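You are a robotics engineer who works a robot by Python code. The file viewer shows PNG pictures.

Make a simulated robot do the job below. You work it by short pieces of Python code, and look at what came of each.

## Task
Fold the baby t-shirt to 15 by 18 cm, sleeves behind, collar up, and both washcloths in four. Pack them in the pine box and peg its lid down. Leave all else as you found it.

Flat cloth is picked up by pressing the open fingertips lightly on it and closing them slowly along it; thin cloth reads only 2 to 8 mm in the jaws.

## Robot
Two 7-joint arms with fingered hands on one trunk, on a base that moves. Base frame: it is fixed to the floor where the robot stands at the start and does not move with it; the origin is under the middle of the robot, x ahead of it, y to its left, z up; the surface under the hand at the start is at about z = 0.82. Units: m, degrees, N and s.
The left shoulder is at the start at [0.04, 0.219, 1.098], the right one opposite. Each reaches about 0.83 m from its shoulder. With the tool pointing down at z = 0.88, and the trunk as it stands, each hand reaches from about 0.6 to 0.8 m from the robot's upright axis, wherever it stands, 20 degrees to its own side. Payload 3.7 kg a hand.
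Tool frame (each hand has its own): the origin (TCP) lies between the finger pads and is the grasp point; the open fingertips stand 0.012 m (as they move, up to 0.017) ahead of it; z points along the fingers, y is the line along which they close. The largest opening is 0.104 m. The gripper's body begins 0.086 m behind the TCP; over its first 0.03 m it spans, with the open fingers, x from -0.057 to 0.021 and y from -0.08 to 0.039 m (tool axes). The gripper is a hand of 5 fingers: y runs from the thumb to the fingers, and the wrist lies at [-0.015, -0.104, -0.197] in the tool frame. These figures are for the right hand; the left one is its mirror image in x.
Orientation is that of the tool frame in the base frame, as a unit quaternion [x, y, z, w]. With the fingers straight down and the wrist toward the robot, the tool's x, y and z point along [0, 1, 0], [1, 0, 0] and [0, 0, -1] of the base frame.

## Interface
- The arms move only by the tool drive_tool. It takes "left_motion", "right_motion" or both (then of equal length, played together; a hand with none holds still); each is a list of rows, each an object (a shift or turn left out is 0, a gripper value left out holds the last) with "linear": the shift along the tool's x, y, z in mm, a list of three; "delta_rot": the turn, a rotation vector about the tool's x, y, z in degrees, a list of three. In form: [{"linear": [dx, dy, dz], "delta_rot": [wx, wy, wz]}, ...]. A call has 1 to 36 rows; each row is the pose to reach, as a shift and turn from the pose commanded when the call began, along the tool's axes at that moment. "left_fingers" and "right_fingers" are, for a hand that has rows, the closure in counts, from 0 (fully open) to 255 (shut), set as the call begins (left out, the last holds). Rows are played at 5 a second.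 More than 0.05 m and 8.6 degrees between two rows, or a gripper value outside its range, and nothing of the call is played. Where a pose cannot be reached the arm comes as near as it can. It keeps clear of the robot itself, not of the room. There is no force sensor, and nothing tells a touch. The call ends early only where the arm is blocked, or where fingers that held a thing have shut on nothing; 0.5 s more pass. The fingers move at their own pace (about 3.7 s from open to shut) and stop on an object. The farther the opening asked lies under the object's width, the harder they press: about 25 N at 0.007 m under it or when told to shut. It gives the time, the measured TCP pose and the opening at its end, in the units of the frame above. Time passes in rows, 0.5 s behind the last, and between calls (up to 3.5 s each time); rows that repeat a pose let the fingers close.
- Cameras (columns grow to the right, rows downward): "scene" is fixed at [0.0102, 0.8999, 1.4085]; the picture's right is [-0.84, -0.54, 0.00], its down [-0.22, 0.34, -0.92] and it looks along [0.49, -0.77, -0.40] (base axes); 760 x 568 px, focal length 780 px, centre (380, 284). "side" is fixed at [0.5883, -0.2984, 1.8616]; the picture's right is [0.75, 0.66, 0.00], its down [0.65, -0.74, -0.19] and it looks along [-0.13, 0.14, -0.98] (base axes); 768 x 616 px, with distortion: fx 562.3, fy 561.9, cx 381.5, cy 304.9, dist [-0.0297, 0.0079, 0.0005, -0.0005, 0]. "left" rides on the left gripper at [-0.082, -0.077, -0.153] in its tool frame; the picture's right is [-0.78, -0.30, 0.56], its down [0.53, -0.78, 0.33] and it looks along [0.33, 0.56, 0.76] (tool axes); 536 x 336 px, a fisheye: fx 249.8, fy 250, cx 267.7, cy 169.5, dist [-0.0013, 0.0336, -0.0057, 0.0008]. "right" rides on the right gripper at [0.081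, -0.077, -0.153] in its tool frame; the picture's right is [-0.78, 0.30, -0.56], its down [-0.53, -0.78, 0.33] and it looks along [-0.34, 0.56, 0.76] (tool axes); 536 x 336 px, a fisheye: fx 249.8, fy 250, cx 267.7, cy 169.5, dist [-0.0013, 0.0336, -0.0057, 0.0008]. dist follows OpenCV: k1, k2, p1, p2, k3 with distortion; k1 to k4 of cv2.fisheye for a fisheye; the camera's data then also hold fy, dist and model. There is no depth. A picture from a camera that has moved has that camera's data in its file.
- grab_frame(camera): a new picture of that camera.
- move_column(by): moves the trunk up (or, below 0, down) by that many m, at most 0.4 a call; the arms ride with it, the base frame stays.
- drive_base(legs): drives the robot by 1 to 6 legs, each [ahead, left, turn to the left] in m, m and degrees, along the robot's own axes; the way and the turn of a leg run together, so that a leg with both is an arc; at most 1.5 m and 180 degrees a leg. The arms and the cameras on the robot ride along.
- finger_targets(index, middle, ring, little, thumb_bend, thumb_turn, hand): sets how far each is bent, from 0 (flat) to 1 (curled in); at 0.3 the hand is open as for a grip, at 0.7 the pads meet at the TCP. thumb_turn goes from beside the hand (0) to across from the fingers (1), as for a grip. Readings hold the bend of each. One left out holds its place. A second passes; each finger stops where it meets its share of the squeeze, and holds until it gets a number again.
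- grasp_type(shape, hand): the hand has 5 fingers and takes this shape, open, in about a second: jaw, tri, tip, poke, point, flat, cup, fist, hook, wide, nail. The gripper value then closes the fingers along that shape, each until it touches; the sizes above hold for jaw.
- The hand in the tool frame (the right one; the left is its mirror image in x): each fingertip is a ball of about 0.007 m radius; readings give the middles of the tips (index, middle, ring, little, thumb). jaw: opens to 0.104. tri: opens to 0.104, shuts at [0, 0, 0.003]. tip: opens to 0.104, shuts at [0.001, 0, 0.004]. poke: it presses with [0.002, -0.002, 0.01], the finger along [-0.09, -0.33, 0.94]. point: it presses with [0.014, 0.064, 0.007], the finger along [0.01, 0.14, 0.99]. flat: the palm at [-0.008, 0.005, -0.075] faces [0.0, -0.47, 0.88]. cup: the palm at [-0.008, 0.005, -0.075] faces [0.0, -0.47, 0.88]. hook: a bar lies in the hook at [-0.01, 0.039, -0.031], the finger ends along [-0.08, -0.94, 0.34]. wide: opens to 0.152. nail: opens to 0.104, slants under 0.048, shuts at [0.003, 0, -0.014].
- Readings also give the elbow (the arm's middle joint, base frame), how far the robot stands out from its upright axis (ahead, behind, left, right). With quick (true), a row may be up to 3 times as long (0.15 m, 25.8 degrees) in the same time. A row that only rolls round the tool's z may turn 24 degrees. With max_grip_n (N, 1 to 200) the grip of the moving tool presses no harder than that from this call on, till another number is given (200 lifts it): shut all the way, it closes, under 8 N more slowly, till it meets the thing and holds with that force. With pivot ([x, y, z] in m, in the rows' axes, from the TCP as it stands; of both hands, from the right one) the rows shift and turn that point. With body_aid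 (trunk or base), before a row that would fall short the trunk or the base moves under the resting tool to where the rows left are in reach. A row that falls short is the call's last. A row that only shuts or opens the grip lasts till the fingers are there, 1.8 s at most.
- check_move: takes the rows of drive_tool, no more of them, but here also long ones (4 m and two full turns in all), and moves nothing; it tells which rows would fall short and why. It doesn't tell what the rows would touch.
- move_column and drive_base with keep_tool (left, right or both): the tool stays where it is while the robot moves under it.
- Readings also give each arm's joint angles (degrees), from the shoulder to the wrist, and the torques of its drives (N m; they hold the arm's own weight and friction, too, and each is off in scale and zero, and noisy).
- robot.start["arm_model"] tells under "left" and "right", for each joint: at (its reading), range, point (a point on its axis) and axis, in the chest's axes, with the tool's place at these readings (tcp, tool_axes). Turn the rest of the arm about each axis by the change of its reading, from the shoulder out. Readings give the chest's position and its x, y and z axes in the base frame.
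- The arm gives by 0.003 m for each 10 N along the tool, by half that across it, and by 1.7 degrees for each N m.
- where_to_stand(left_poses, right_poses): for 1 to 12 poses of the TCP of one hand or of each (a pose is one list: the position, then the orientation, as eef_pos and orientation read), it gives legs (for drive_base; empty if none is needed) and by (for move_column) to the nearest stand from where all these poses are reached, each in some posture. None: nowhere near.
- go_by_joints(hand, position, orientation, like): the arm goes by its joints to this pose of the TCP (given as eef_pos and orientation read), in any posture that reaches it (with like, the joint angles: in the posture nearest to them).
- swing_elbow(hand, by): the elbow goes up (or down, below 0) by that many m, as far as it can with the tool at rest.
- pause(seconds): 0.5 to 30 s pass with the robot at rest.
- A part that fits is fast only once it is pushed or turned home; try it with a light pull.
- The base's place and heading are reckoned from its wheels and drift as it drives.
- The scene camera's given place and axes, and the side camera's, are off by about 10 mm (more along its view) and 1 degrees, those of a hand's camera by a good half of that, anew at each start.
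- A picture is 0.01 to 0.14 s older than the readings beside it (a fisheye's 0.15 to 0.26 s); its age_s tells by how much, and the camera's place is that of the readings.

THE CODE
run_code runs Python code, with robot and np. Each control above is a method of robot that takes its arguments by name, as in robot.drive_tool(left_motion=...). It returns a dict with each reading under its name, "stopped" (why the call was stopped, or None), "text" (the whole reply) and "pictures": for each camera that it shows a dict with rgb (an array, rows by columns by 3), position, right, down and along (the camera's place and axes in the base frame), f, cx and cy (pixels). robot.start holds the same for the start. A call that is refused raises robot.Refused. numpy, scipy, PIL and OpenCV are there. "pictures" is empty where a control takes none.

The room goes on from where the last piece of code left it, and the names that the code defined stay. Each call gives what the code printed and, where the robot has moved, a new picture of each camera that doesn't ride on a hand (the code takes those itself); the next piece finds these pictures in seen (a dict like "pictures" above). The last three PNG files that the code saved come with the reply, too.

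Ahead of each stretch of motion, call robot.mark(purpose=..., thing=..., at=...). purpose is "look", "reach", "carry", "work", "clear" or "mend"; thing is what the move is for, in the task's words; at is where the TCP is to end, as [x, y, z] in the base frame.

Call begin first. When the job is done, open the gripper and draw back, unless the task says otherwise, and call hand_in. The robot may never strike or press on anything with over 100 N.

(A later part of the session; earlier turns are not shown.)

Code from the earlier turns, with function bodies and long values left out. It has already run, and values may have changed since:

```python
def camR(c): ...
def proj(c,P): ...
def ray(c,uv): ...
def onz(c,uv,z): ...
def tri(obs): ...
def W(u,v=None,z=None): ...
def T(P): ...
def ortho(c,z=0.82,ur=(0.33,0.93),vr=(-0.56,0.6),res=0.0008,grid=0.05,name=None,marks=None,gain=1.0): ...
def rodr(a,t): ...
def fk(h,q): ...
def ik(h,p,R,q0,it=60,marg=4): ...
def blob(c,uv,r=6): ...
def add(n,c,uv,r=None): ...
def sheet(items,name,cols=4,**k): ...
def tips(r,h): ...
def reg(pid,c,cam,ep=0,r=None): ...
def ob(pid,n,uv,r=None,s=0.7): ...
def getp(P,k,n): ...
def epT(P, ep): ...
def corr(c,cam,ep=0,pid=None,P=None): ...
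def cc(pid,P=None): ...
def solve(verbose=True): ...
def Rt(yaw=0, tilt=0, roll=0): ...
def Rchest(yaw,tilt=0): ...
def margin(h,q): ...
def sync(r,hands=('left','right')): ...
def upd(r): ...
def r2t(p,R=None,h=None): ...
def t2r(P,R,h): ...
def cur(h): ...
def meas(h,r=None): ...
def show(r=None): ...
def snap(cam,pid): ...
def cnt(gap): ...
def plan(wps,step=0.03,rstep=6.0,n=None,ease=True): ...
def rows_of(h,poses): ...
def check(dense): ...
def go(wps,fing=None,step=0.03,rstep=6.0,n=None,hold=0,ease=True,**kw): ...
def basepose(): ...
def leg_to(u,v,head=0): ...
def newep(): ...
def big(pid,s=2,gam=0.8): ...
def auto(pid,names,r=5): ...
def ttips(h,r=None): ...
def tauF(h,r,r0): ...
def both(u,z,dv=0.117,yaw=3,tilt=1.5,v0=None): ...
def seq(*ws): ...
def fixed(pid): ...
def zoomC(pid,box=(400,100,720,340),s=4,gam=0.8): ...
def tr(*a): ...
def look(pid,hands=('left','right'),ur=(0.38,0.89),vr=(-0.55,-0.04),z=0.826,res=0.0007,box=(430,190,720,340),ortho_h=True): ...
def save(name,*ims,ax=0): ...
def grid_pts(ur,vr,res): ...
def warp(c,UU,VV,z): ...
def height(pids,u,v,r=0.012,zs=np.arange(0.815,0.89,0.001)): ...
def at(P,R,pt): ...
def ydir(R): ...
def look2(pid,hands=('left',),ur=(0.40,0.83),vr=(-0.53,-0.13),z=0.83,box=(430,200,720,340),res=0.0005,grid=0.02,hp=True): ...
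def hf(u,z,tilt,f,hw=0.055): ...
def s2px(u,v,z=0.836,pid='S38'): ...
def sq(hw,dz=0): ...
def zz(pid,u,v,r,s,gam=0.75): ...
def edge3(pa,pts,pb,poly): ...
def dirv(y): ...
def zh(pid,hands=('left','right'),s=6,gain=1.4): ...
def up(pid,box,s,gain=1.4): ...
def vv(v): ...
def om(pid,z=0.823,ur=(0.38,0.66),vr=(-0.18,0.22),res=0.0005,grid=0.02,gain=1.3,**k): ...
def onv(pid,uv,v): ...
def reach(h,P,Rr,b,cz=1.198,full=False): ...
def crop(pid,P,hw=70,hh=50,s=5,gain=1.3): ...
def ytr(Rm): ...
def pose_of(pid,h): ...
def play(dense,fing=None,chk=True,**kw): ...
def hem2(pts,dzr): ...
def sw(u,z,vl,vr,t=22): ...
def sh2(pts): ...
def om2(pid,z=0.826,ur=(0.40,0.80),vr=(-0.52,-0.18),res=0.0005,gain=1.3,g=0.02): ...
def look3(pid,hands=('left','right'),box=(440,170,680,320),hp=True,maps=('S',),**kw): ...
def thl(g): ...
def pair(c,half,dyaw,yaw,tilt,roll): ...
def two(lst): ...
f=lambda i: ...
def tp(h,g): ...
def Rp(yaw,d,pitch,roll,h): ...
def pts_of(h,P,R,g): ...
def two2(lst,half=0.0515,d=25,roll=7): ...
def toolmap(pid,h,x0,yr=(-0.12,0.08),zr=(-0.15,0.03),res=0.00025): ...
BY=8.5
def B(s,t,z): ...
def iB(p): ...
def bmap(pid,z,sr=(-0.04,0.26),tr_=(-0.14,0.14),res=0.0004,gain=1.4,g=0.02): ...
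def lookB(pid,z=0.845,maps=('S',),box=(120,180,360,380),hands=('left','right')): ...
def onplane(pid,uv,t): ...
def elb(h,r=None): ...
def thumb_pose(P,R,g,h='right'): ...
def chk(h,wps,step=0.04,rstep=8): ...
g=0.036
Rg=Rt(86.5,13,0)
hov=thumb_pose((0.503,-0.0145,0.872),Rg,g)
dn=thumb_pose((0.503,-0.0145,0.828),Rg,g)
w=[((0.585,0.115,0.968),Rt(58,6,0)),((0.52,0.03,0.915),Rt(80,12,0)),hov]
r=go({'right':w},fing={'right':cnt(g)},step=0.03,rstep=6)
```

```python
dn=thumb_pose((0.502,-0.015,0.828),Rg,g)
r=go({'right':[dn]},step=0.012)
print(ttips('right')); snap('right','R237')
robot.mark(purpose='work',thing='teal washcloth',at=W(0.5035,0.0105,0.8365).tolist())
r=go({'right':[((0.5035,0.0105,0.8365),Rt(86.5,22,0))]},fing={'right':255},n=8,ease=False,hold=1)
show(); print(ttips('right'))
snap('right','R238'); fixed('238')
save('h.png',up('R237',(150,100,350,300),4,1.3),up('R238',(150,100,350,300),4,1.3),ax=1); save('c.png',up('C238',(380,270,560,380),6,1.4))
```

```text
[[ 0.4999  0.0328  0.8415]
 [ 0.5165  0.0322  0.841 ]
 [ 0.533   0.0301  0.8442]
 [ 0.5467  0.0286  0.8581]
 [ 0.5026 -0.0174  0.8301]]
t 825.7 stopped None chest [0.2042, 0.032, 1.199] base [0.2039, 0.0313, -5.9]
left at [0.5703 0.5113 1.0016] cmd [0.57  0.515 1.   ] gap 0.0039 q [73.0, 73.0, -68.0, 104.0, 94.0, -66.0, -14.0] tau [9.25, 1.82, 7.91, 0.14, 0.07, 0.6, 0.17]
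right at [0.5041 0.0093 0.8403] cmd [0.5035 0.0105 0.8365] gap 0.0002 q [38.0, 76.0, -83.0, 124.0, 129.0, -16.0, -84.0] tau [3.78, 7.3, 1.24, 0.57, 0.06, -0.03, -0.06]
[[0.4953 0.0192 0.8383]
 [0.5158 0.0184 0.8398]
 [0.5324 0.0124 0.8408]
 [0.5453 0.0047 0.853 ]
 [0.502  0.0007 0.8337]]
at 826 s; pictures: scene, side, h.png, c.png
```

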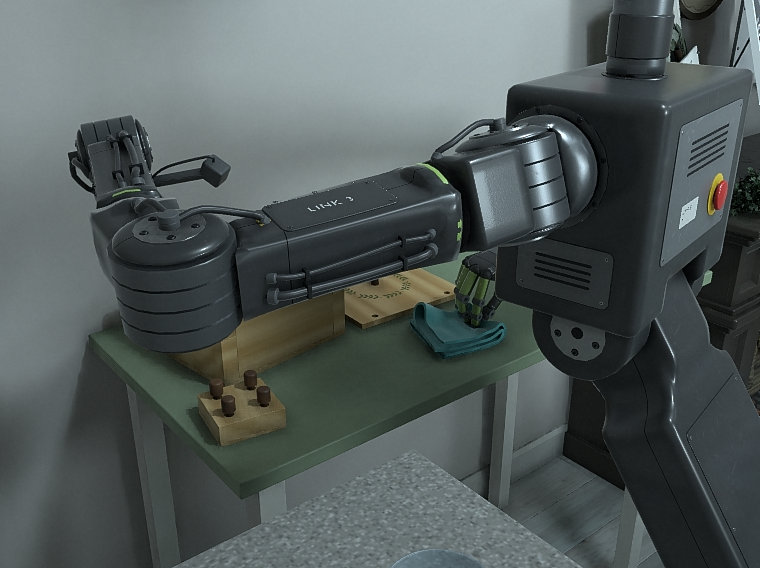

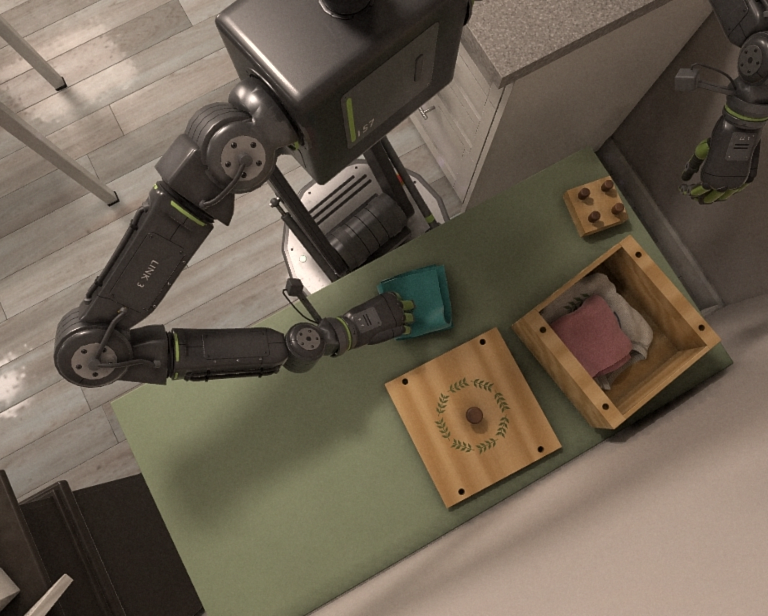

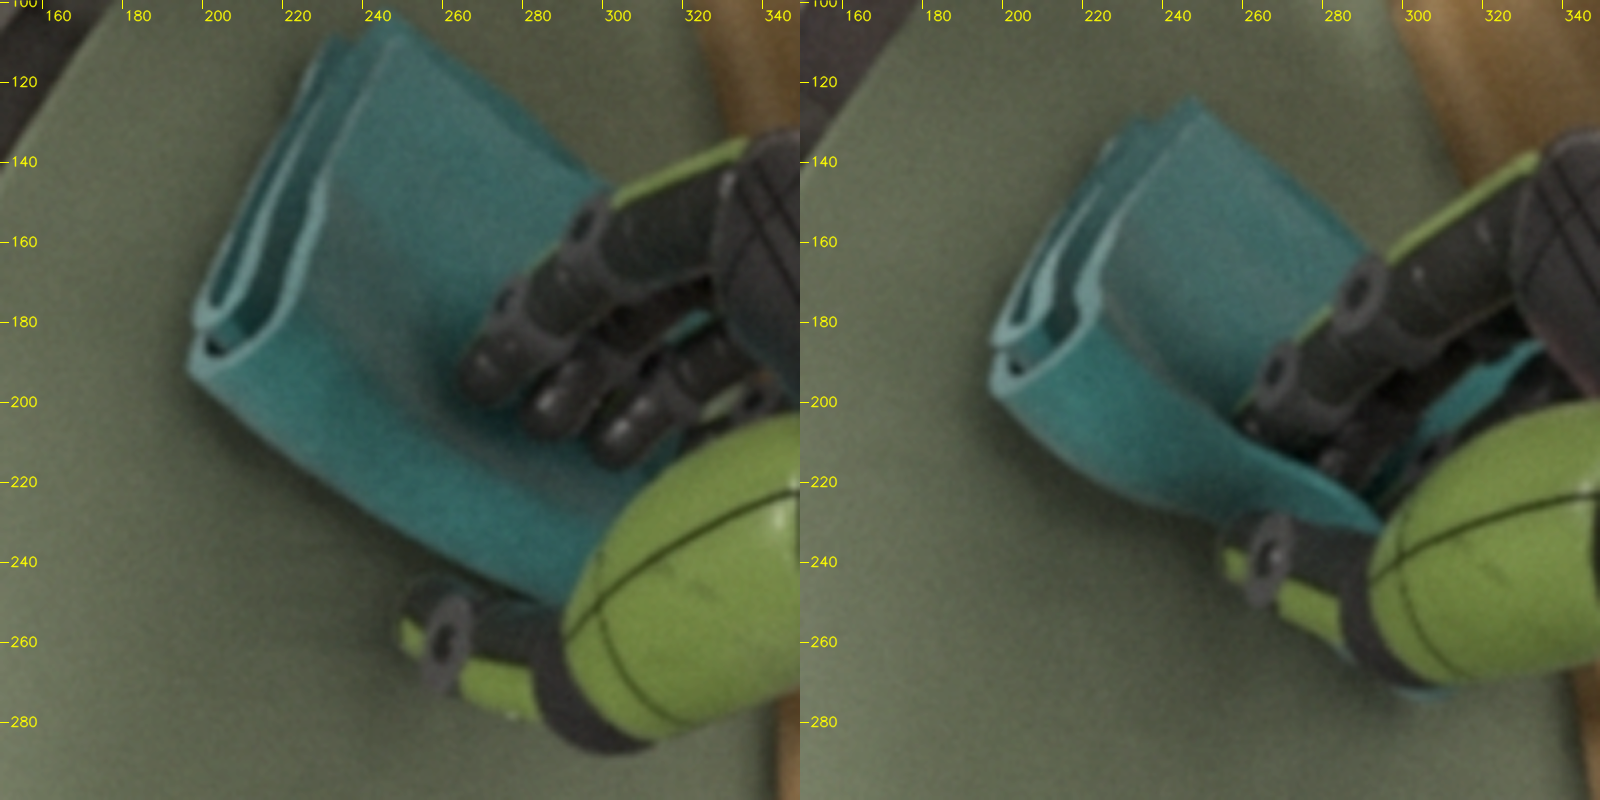

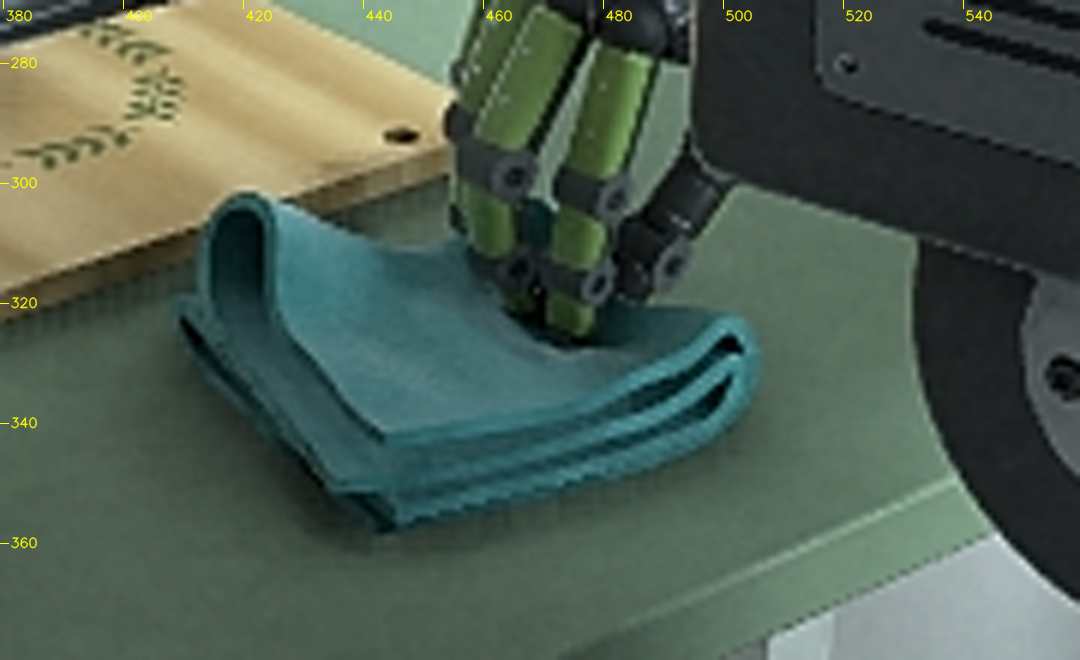

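```python
robot.mark(purpose='carry',thing='teal washcloth',at=W(*B(0.065,0.02,0.89)).tolist())
r=go({'right':[((0.507,0.016,0.878),Rt(86,22,0)),((0.53,0.035,0.96),Rt(79,26,0)),((0.585,0.09,1.04),Rt(60,30,0))]},step=0.02,rstep=4.5)
show(); fixed('239'); snap('right','R239'); snap('left','L239')
save('h.png',big('R239'),big('L239')); save('c.png',up('C239',(300,120,500,340),4,1.4))
```

```text
t 829.4 stopped None chest [0.205, 0.032, 1.1991] base [0.2039, 0.0313, -5.9]
left at [0.5704 0.5113 1.0015] cmd [0.57  0.515 1.   ] gap 0.0039 q [73.0, 73.0, -68.0, 104.0, 94.0, -66.0, -14.0] tau [9.48, 2.05, 8.19, 0.29, 0.08, 0.62, 0.15]
right at [0.5852 0.0887 1.0405] cmd [0.585 0.09  1.04 ] gap 0.0 q [61.0, 71.0, -70.0, 143.0, 39.0, -34.0, 44.0] tau [7.82, 2.72, 4.41, 0.81, -0.28, 0.78, -0.01]
at 830 s; pictures: scene, side, h.png, c.png
```

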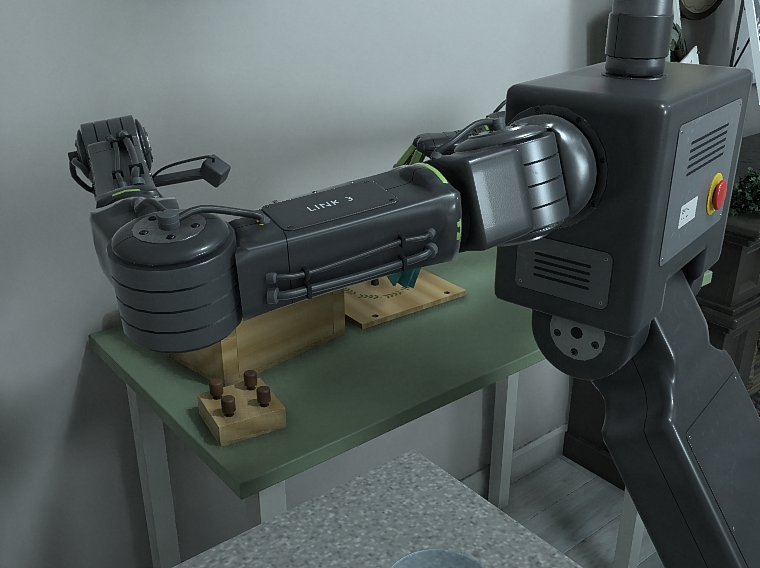

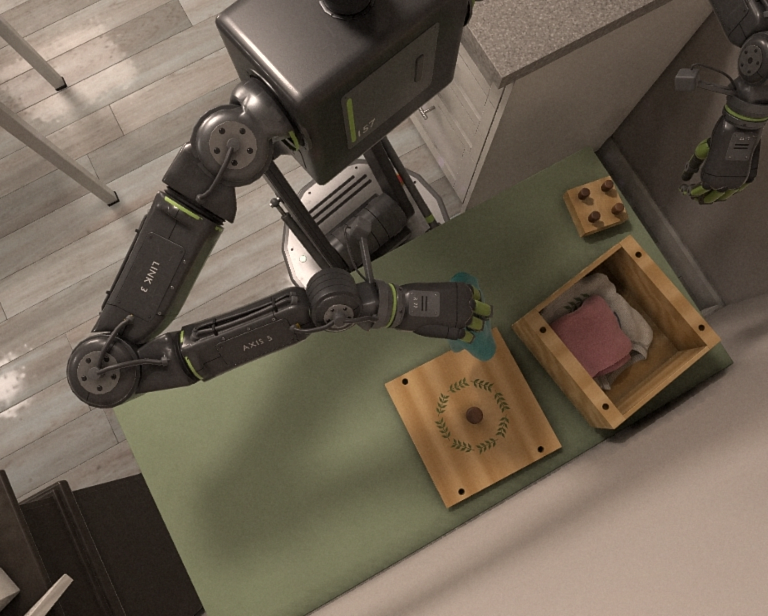

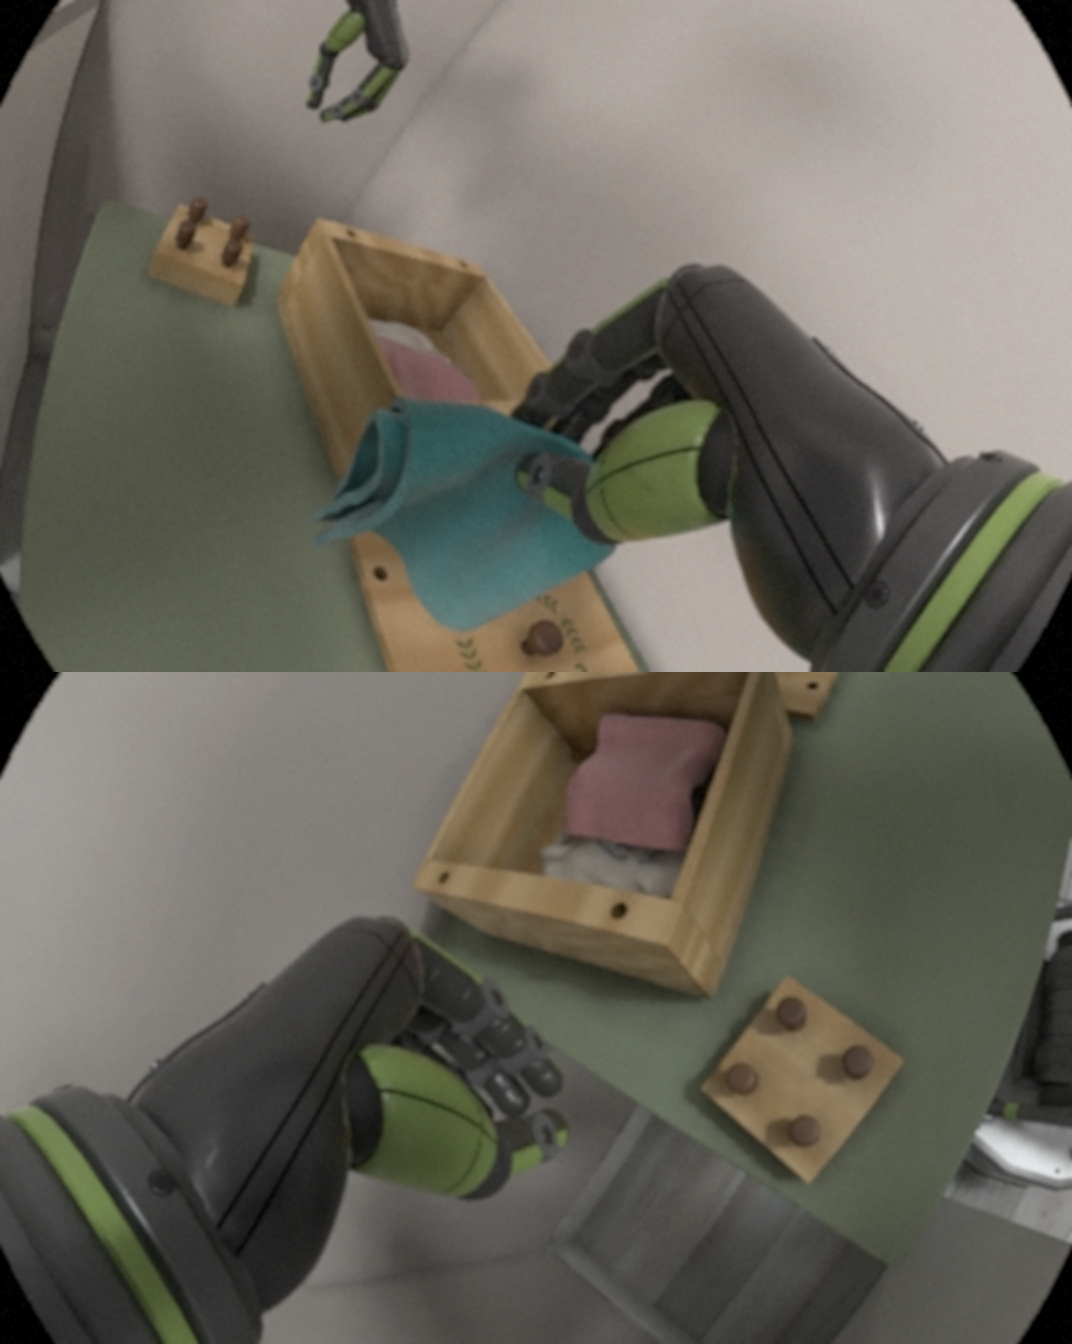

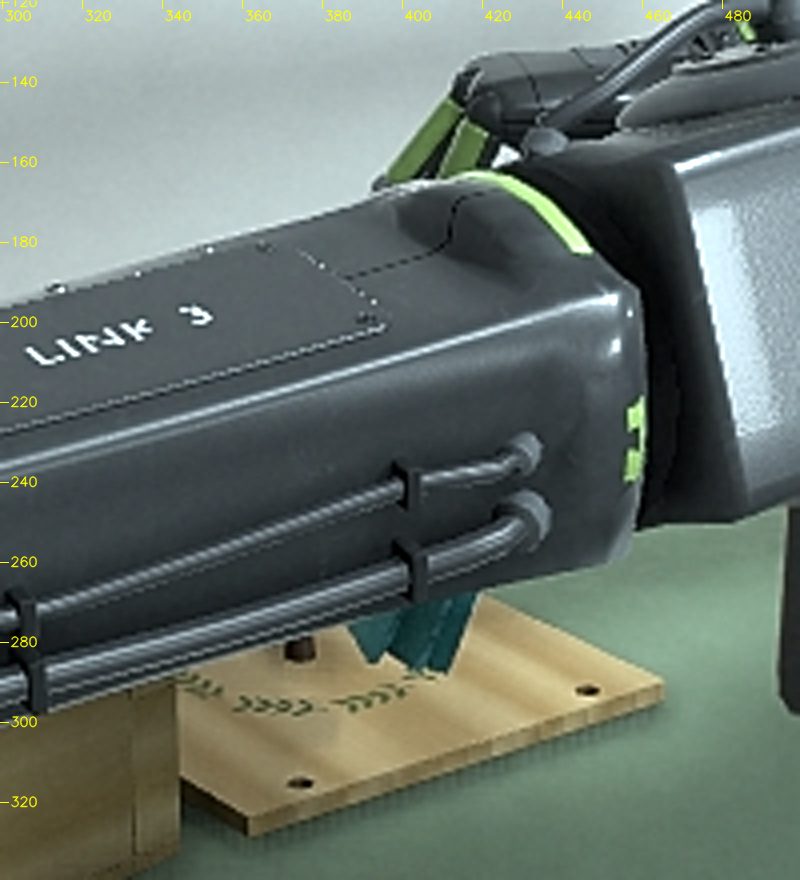

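```python
wr=[((0.675,0.185,1.082),Rt(38,30,0)),(B(0.135,-0.005,1.082),Rt(BY+6,30,0)),(B(0.163,0.024,1.06),Rt(BY,30,0)),(B(0.170,0.026,1.02),Rt(BY,30,0))]
r=go({'right':wr},step=0.02,rstep=4.5)
show(); lookB('240',z=0.885,box=None)
save('c.png',up('R240',(140,170,340,336),5,1.5),up('L240',(200,0,320,120),7,1.5),ax=1)
```

```text
t 835.7 stopped None chest [0.2065, 0.0338, 1.1994] base [0.2039, 0.0313, -5.9]
left at [0.5705 0.512  1.0011] cmd [0.57  0.515 1.   ] gap 0.0039 q [73.0, 73.0, -68.0, 105.0, 94.0, -66.0, -13.0] tau [9.54, 1.61, 7.9, 0.37, 0.07, 0.6, 0.16]
right at [0.7863 0.3519 1.0211] cmd [0.7859 0.354  1.02  ] gap 0.0 q [80.0, -7.0, -88.0, 67.0, 13.0, -78.0, 86.0] tau [17.91, -1.1, 4.53, 0.4, -0.88, 0.02, -0.06]
at 836 s; pictures: scene, side, a.png, h.png, c.png
```

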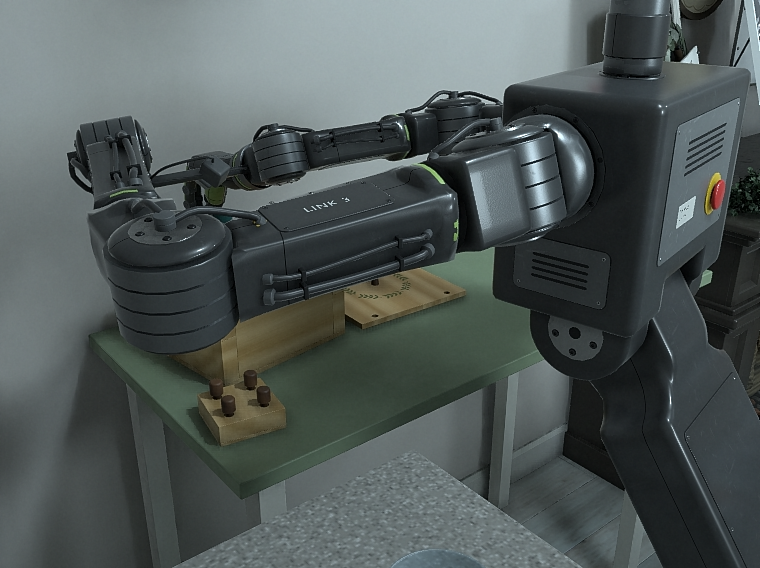

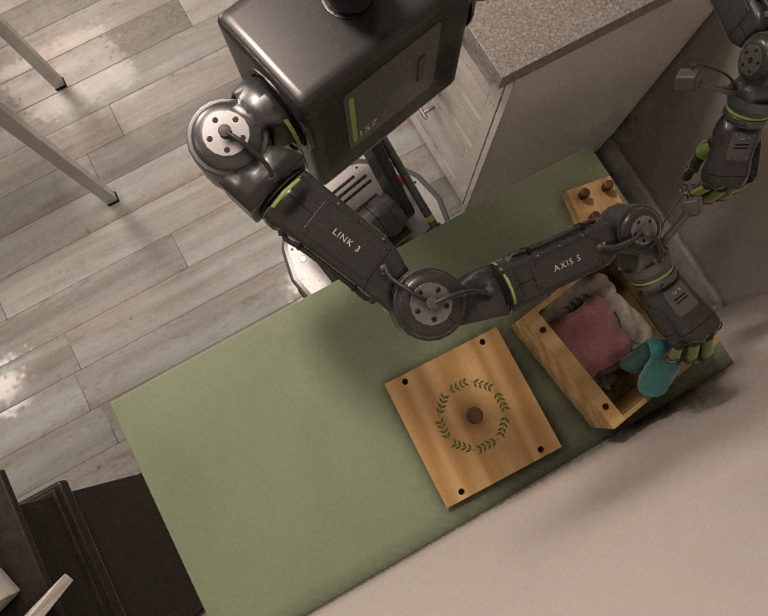

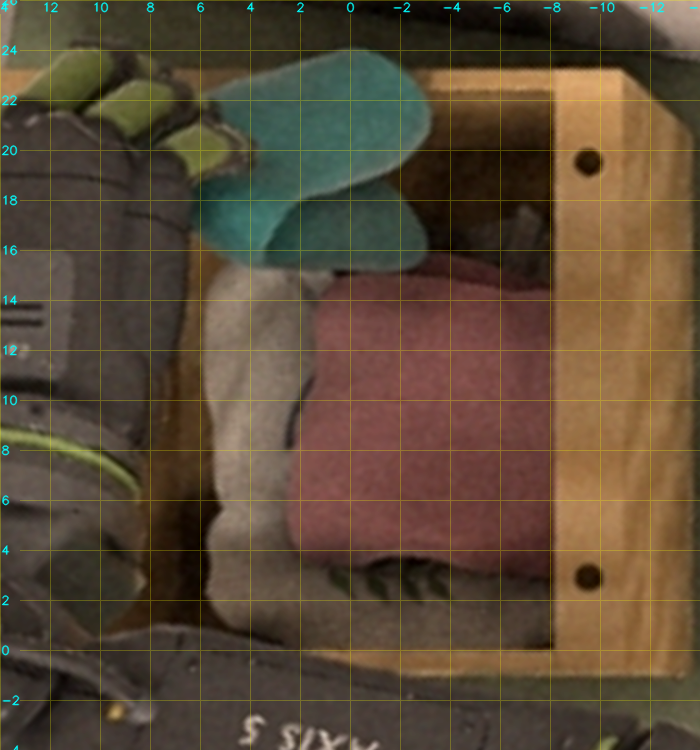

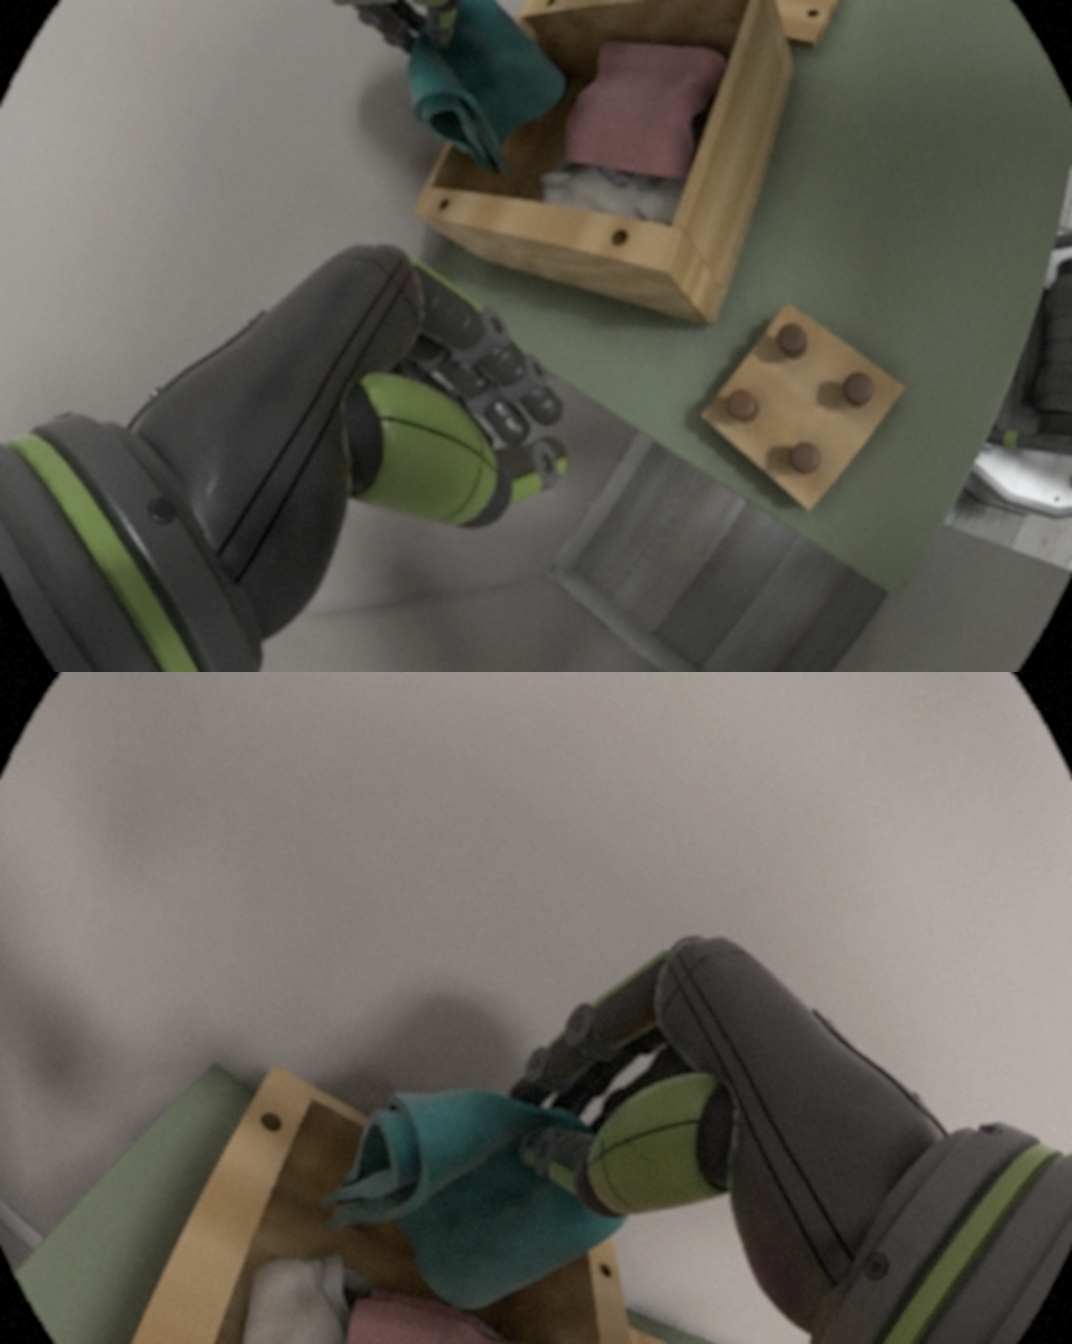

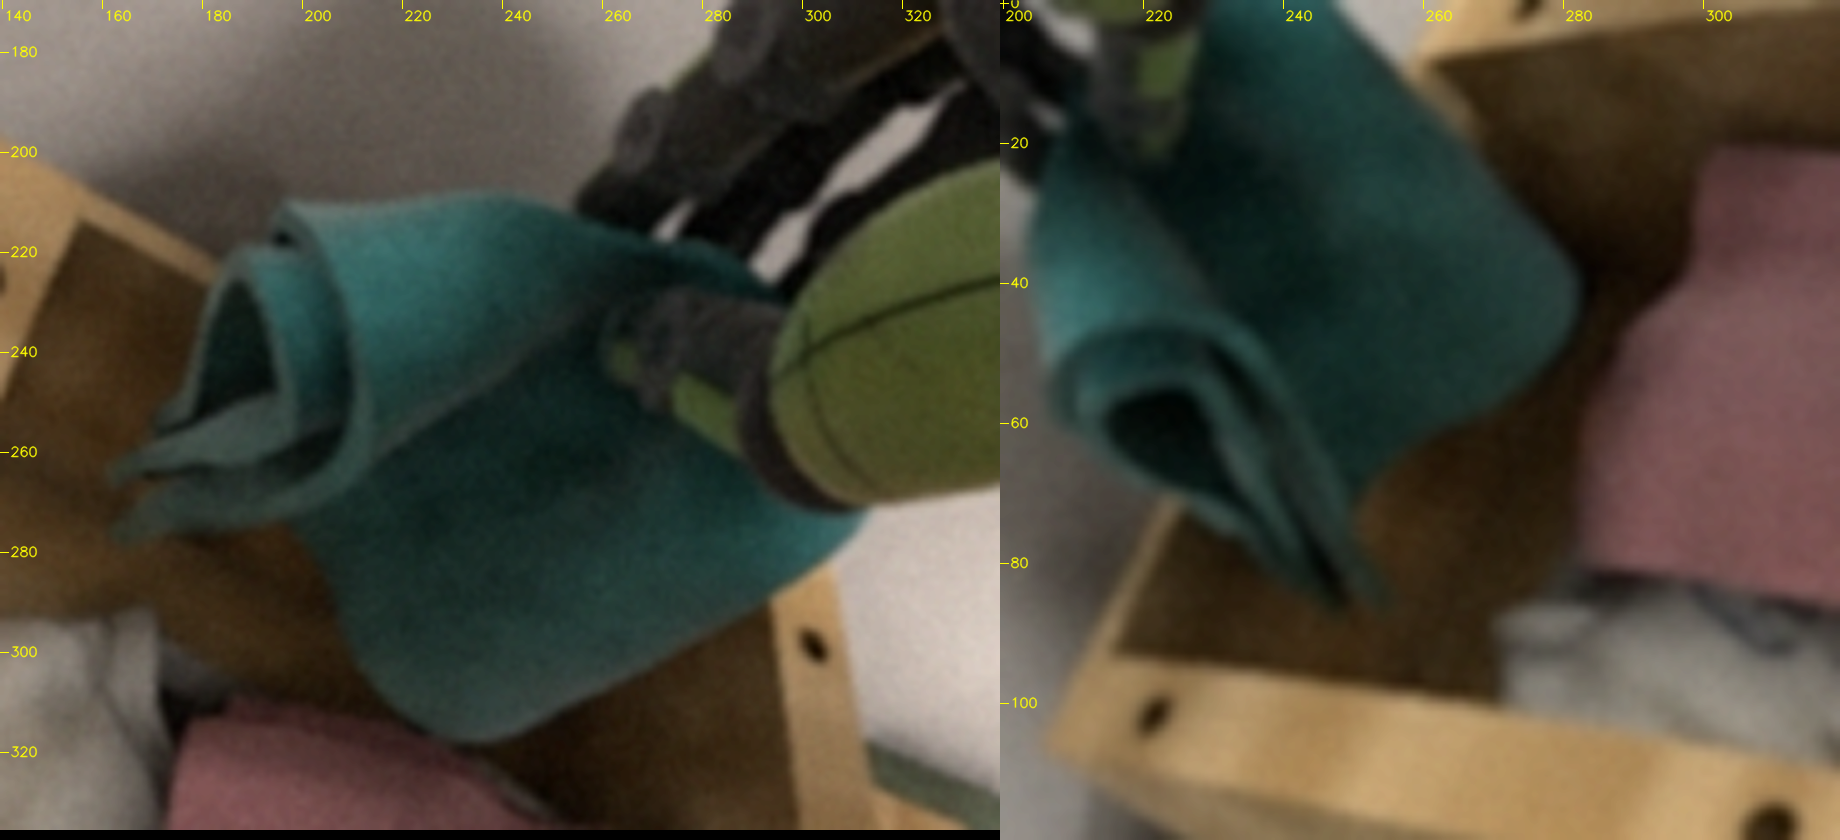

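```python
for a in [(('R240',(162,277)),('L240',(253,85))),(('R240',(161,265)),('L240',(248,86))),(('R240',(234,317)),('L240',(282,42))),(('R240',(196,211)),('L240',(207,53)))]:
    p=tr(*a); print('  ',iB(p))
```

```text
[0.7682 0.391  0.9082] [[0.3, 0.5], [-0.3, 0.2]]
   [0.158  0.0652 0.9082]
[0.7796 0.3959 0.9071] [[1.1, 1.7], [-1.0, 0.8]]
   [0.17   0.0683 0.9071]
[0.7722 0.3022 0.9015] [[1.7, 1.0], [-0.7, 1.1]]
   [ 0.1488 -0.0232  0.9015]
[0.7538 0.4028 1.014 ] [[1.3, 3.4], [-1.7, 0.8]]
   [0.1455 0.0789 1.014 ]
at 836 s; pictures: none, as the robot has not moved
```

```python
r=go({'right':[(B(0.176,0.026,1.003),Rt(BY+3,30,0)),(B(0.187,0.026,0.988),Rt(BY+7,30,0)),(B(0.187,0.026,0.966),Rt(BY+7,30,0))]},step=0.011,rstep=4.5)
snap('right','R241'); snap('left','L241'); fixed('241')
save('c.png',up('R241',(140,170,340,336),5,1.7),up('L241',(220,10,340,130),7,1.7),ax=1); save('a.png',bmap('S241',0.87,gain=1.7))
```

```text
at 838 s; pictures: scene, side, c.png, a.png
```

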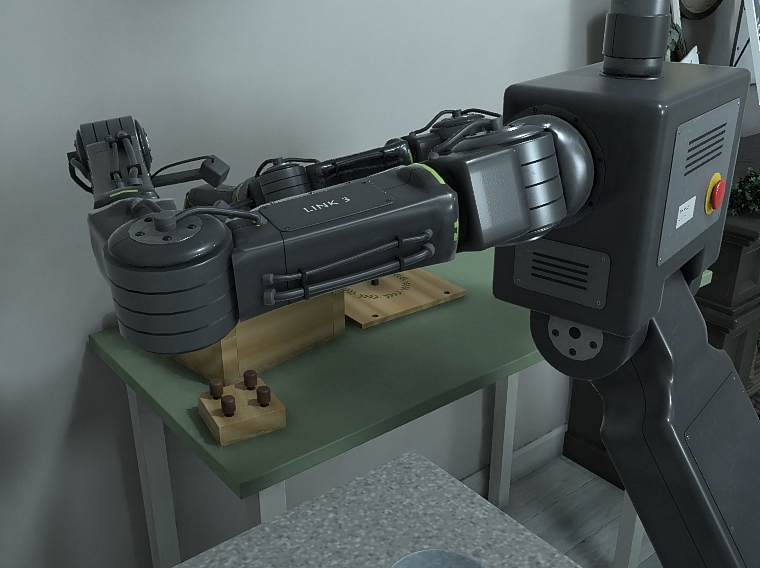

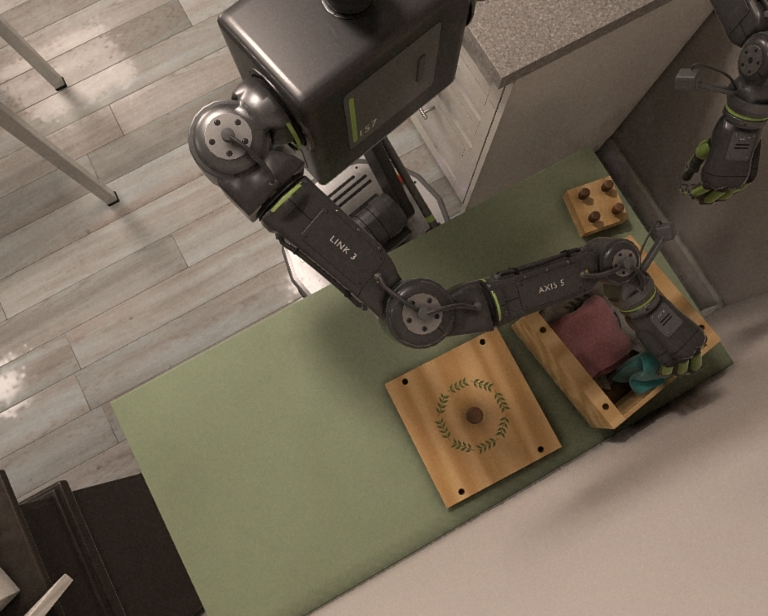

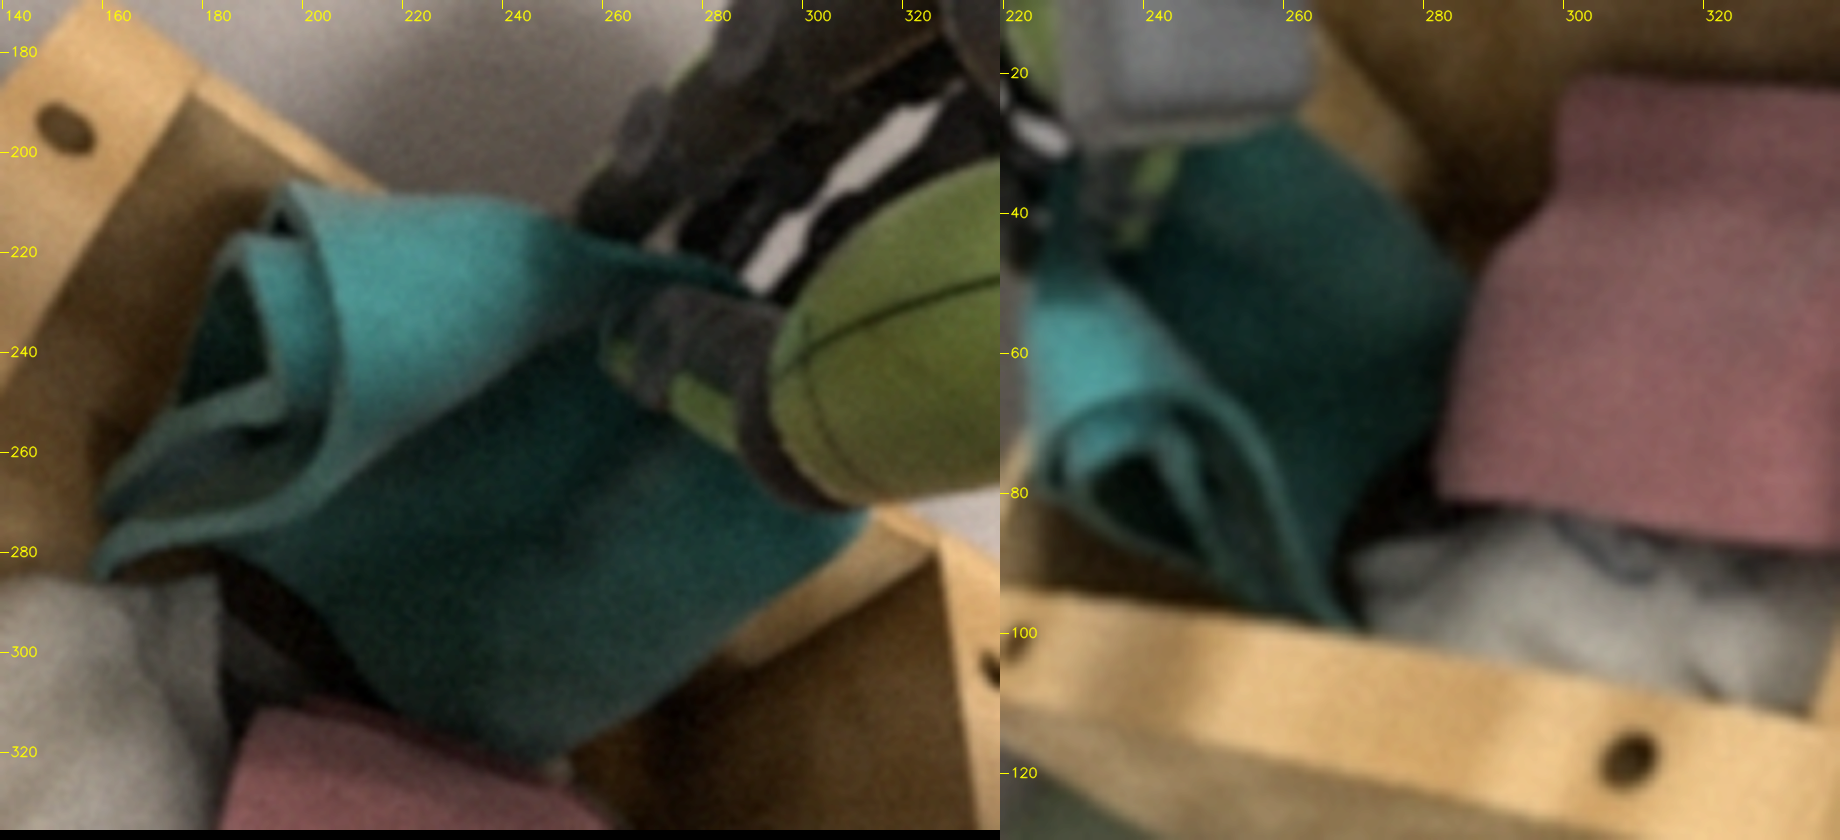

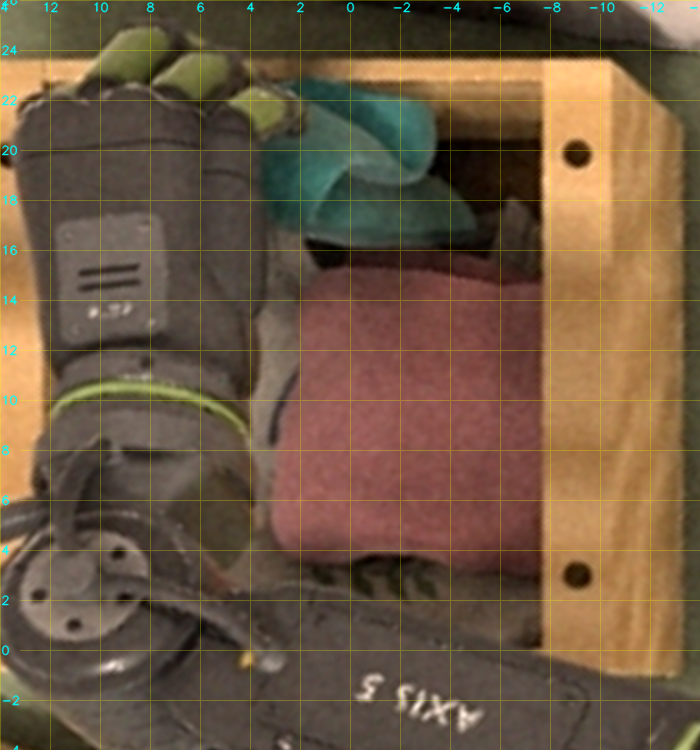

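```python
r=go({'right':[(B(0.165,0.026,0.955),Rt(BY+6,30,0)),(B(0.125,0.024,0.942),Rt(BY+3,28,0)),(B(0.088,0.022,0.918),Rt(BY,20,0)),(B(0.066,0.021,0.897),Rt(BY,10,0))]},step=0.011,rstep=3.5)
show(); lookB('242',z=0.885,box=None)
save('c.png',up('R242',(160,100,340,280),5,1.7),up('L242',(240,20,360,140),7,1.7),ax=1)
```

```text
t 841.9 stopped None chest [0.2064, 0.0342, 1.1989] base [0.2039, 0.0313, -5.9]
left at [0.5706 0.5119 1.0011] cmd [0.57  0.515 1.   ] gap 0.0039 q [73.0, 73.0, -68.0, 105.0, 94.0, -66.0, -14.0] tau [9.09, 1.78, 8.02, 0.42, 0.07, 0.63, 0.14]
right at [0.6837 0.3316 0.8985] cmd [0.6838 0.3337 0.897 ] gap 0.0 q [69.0, -5.0, -88.0, 77.0, 21.0, -86.0, 88.0] tau [14.75, -2.78, 4.24, 1.67, -0.37, 0.02, -0.06]
at 842 s; pictures: scene, side, a.png, h.png, c.png
```

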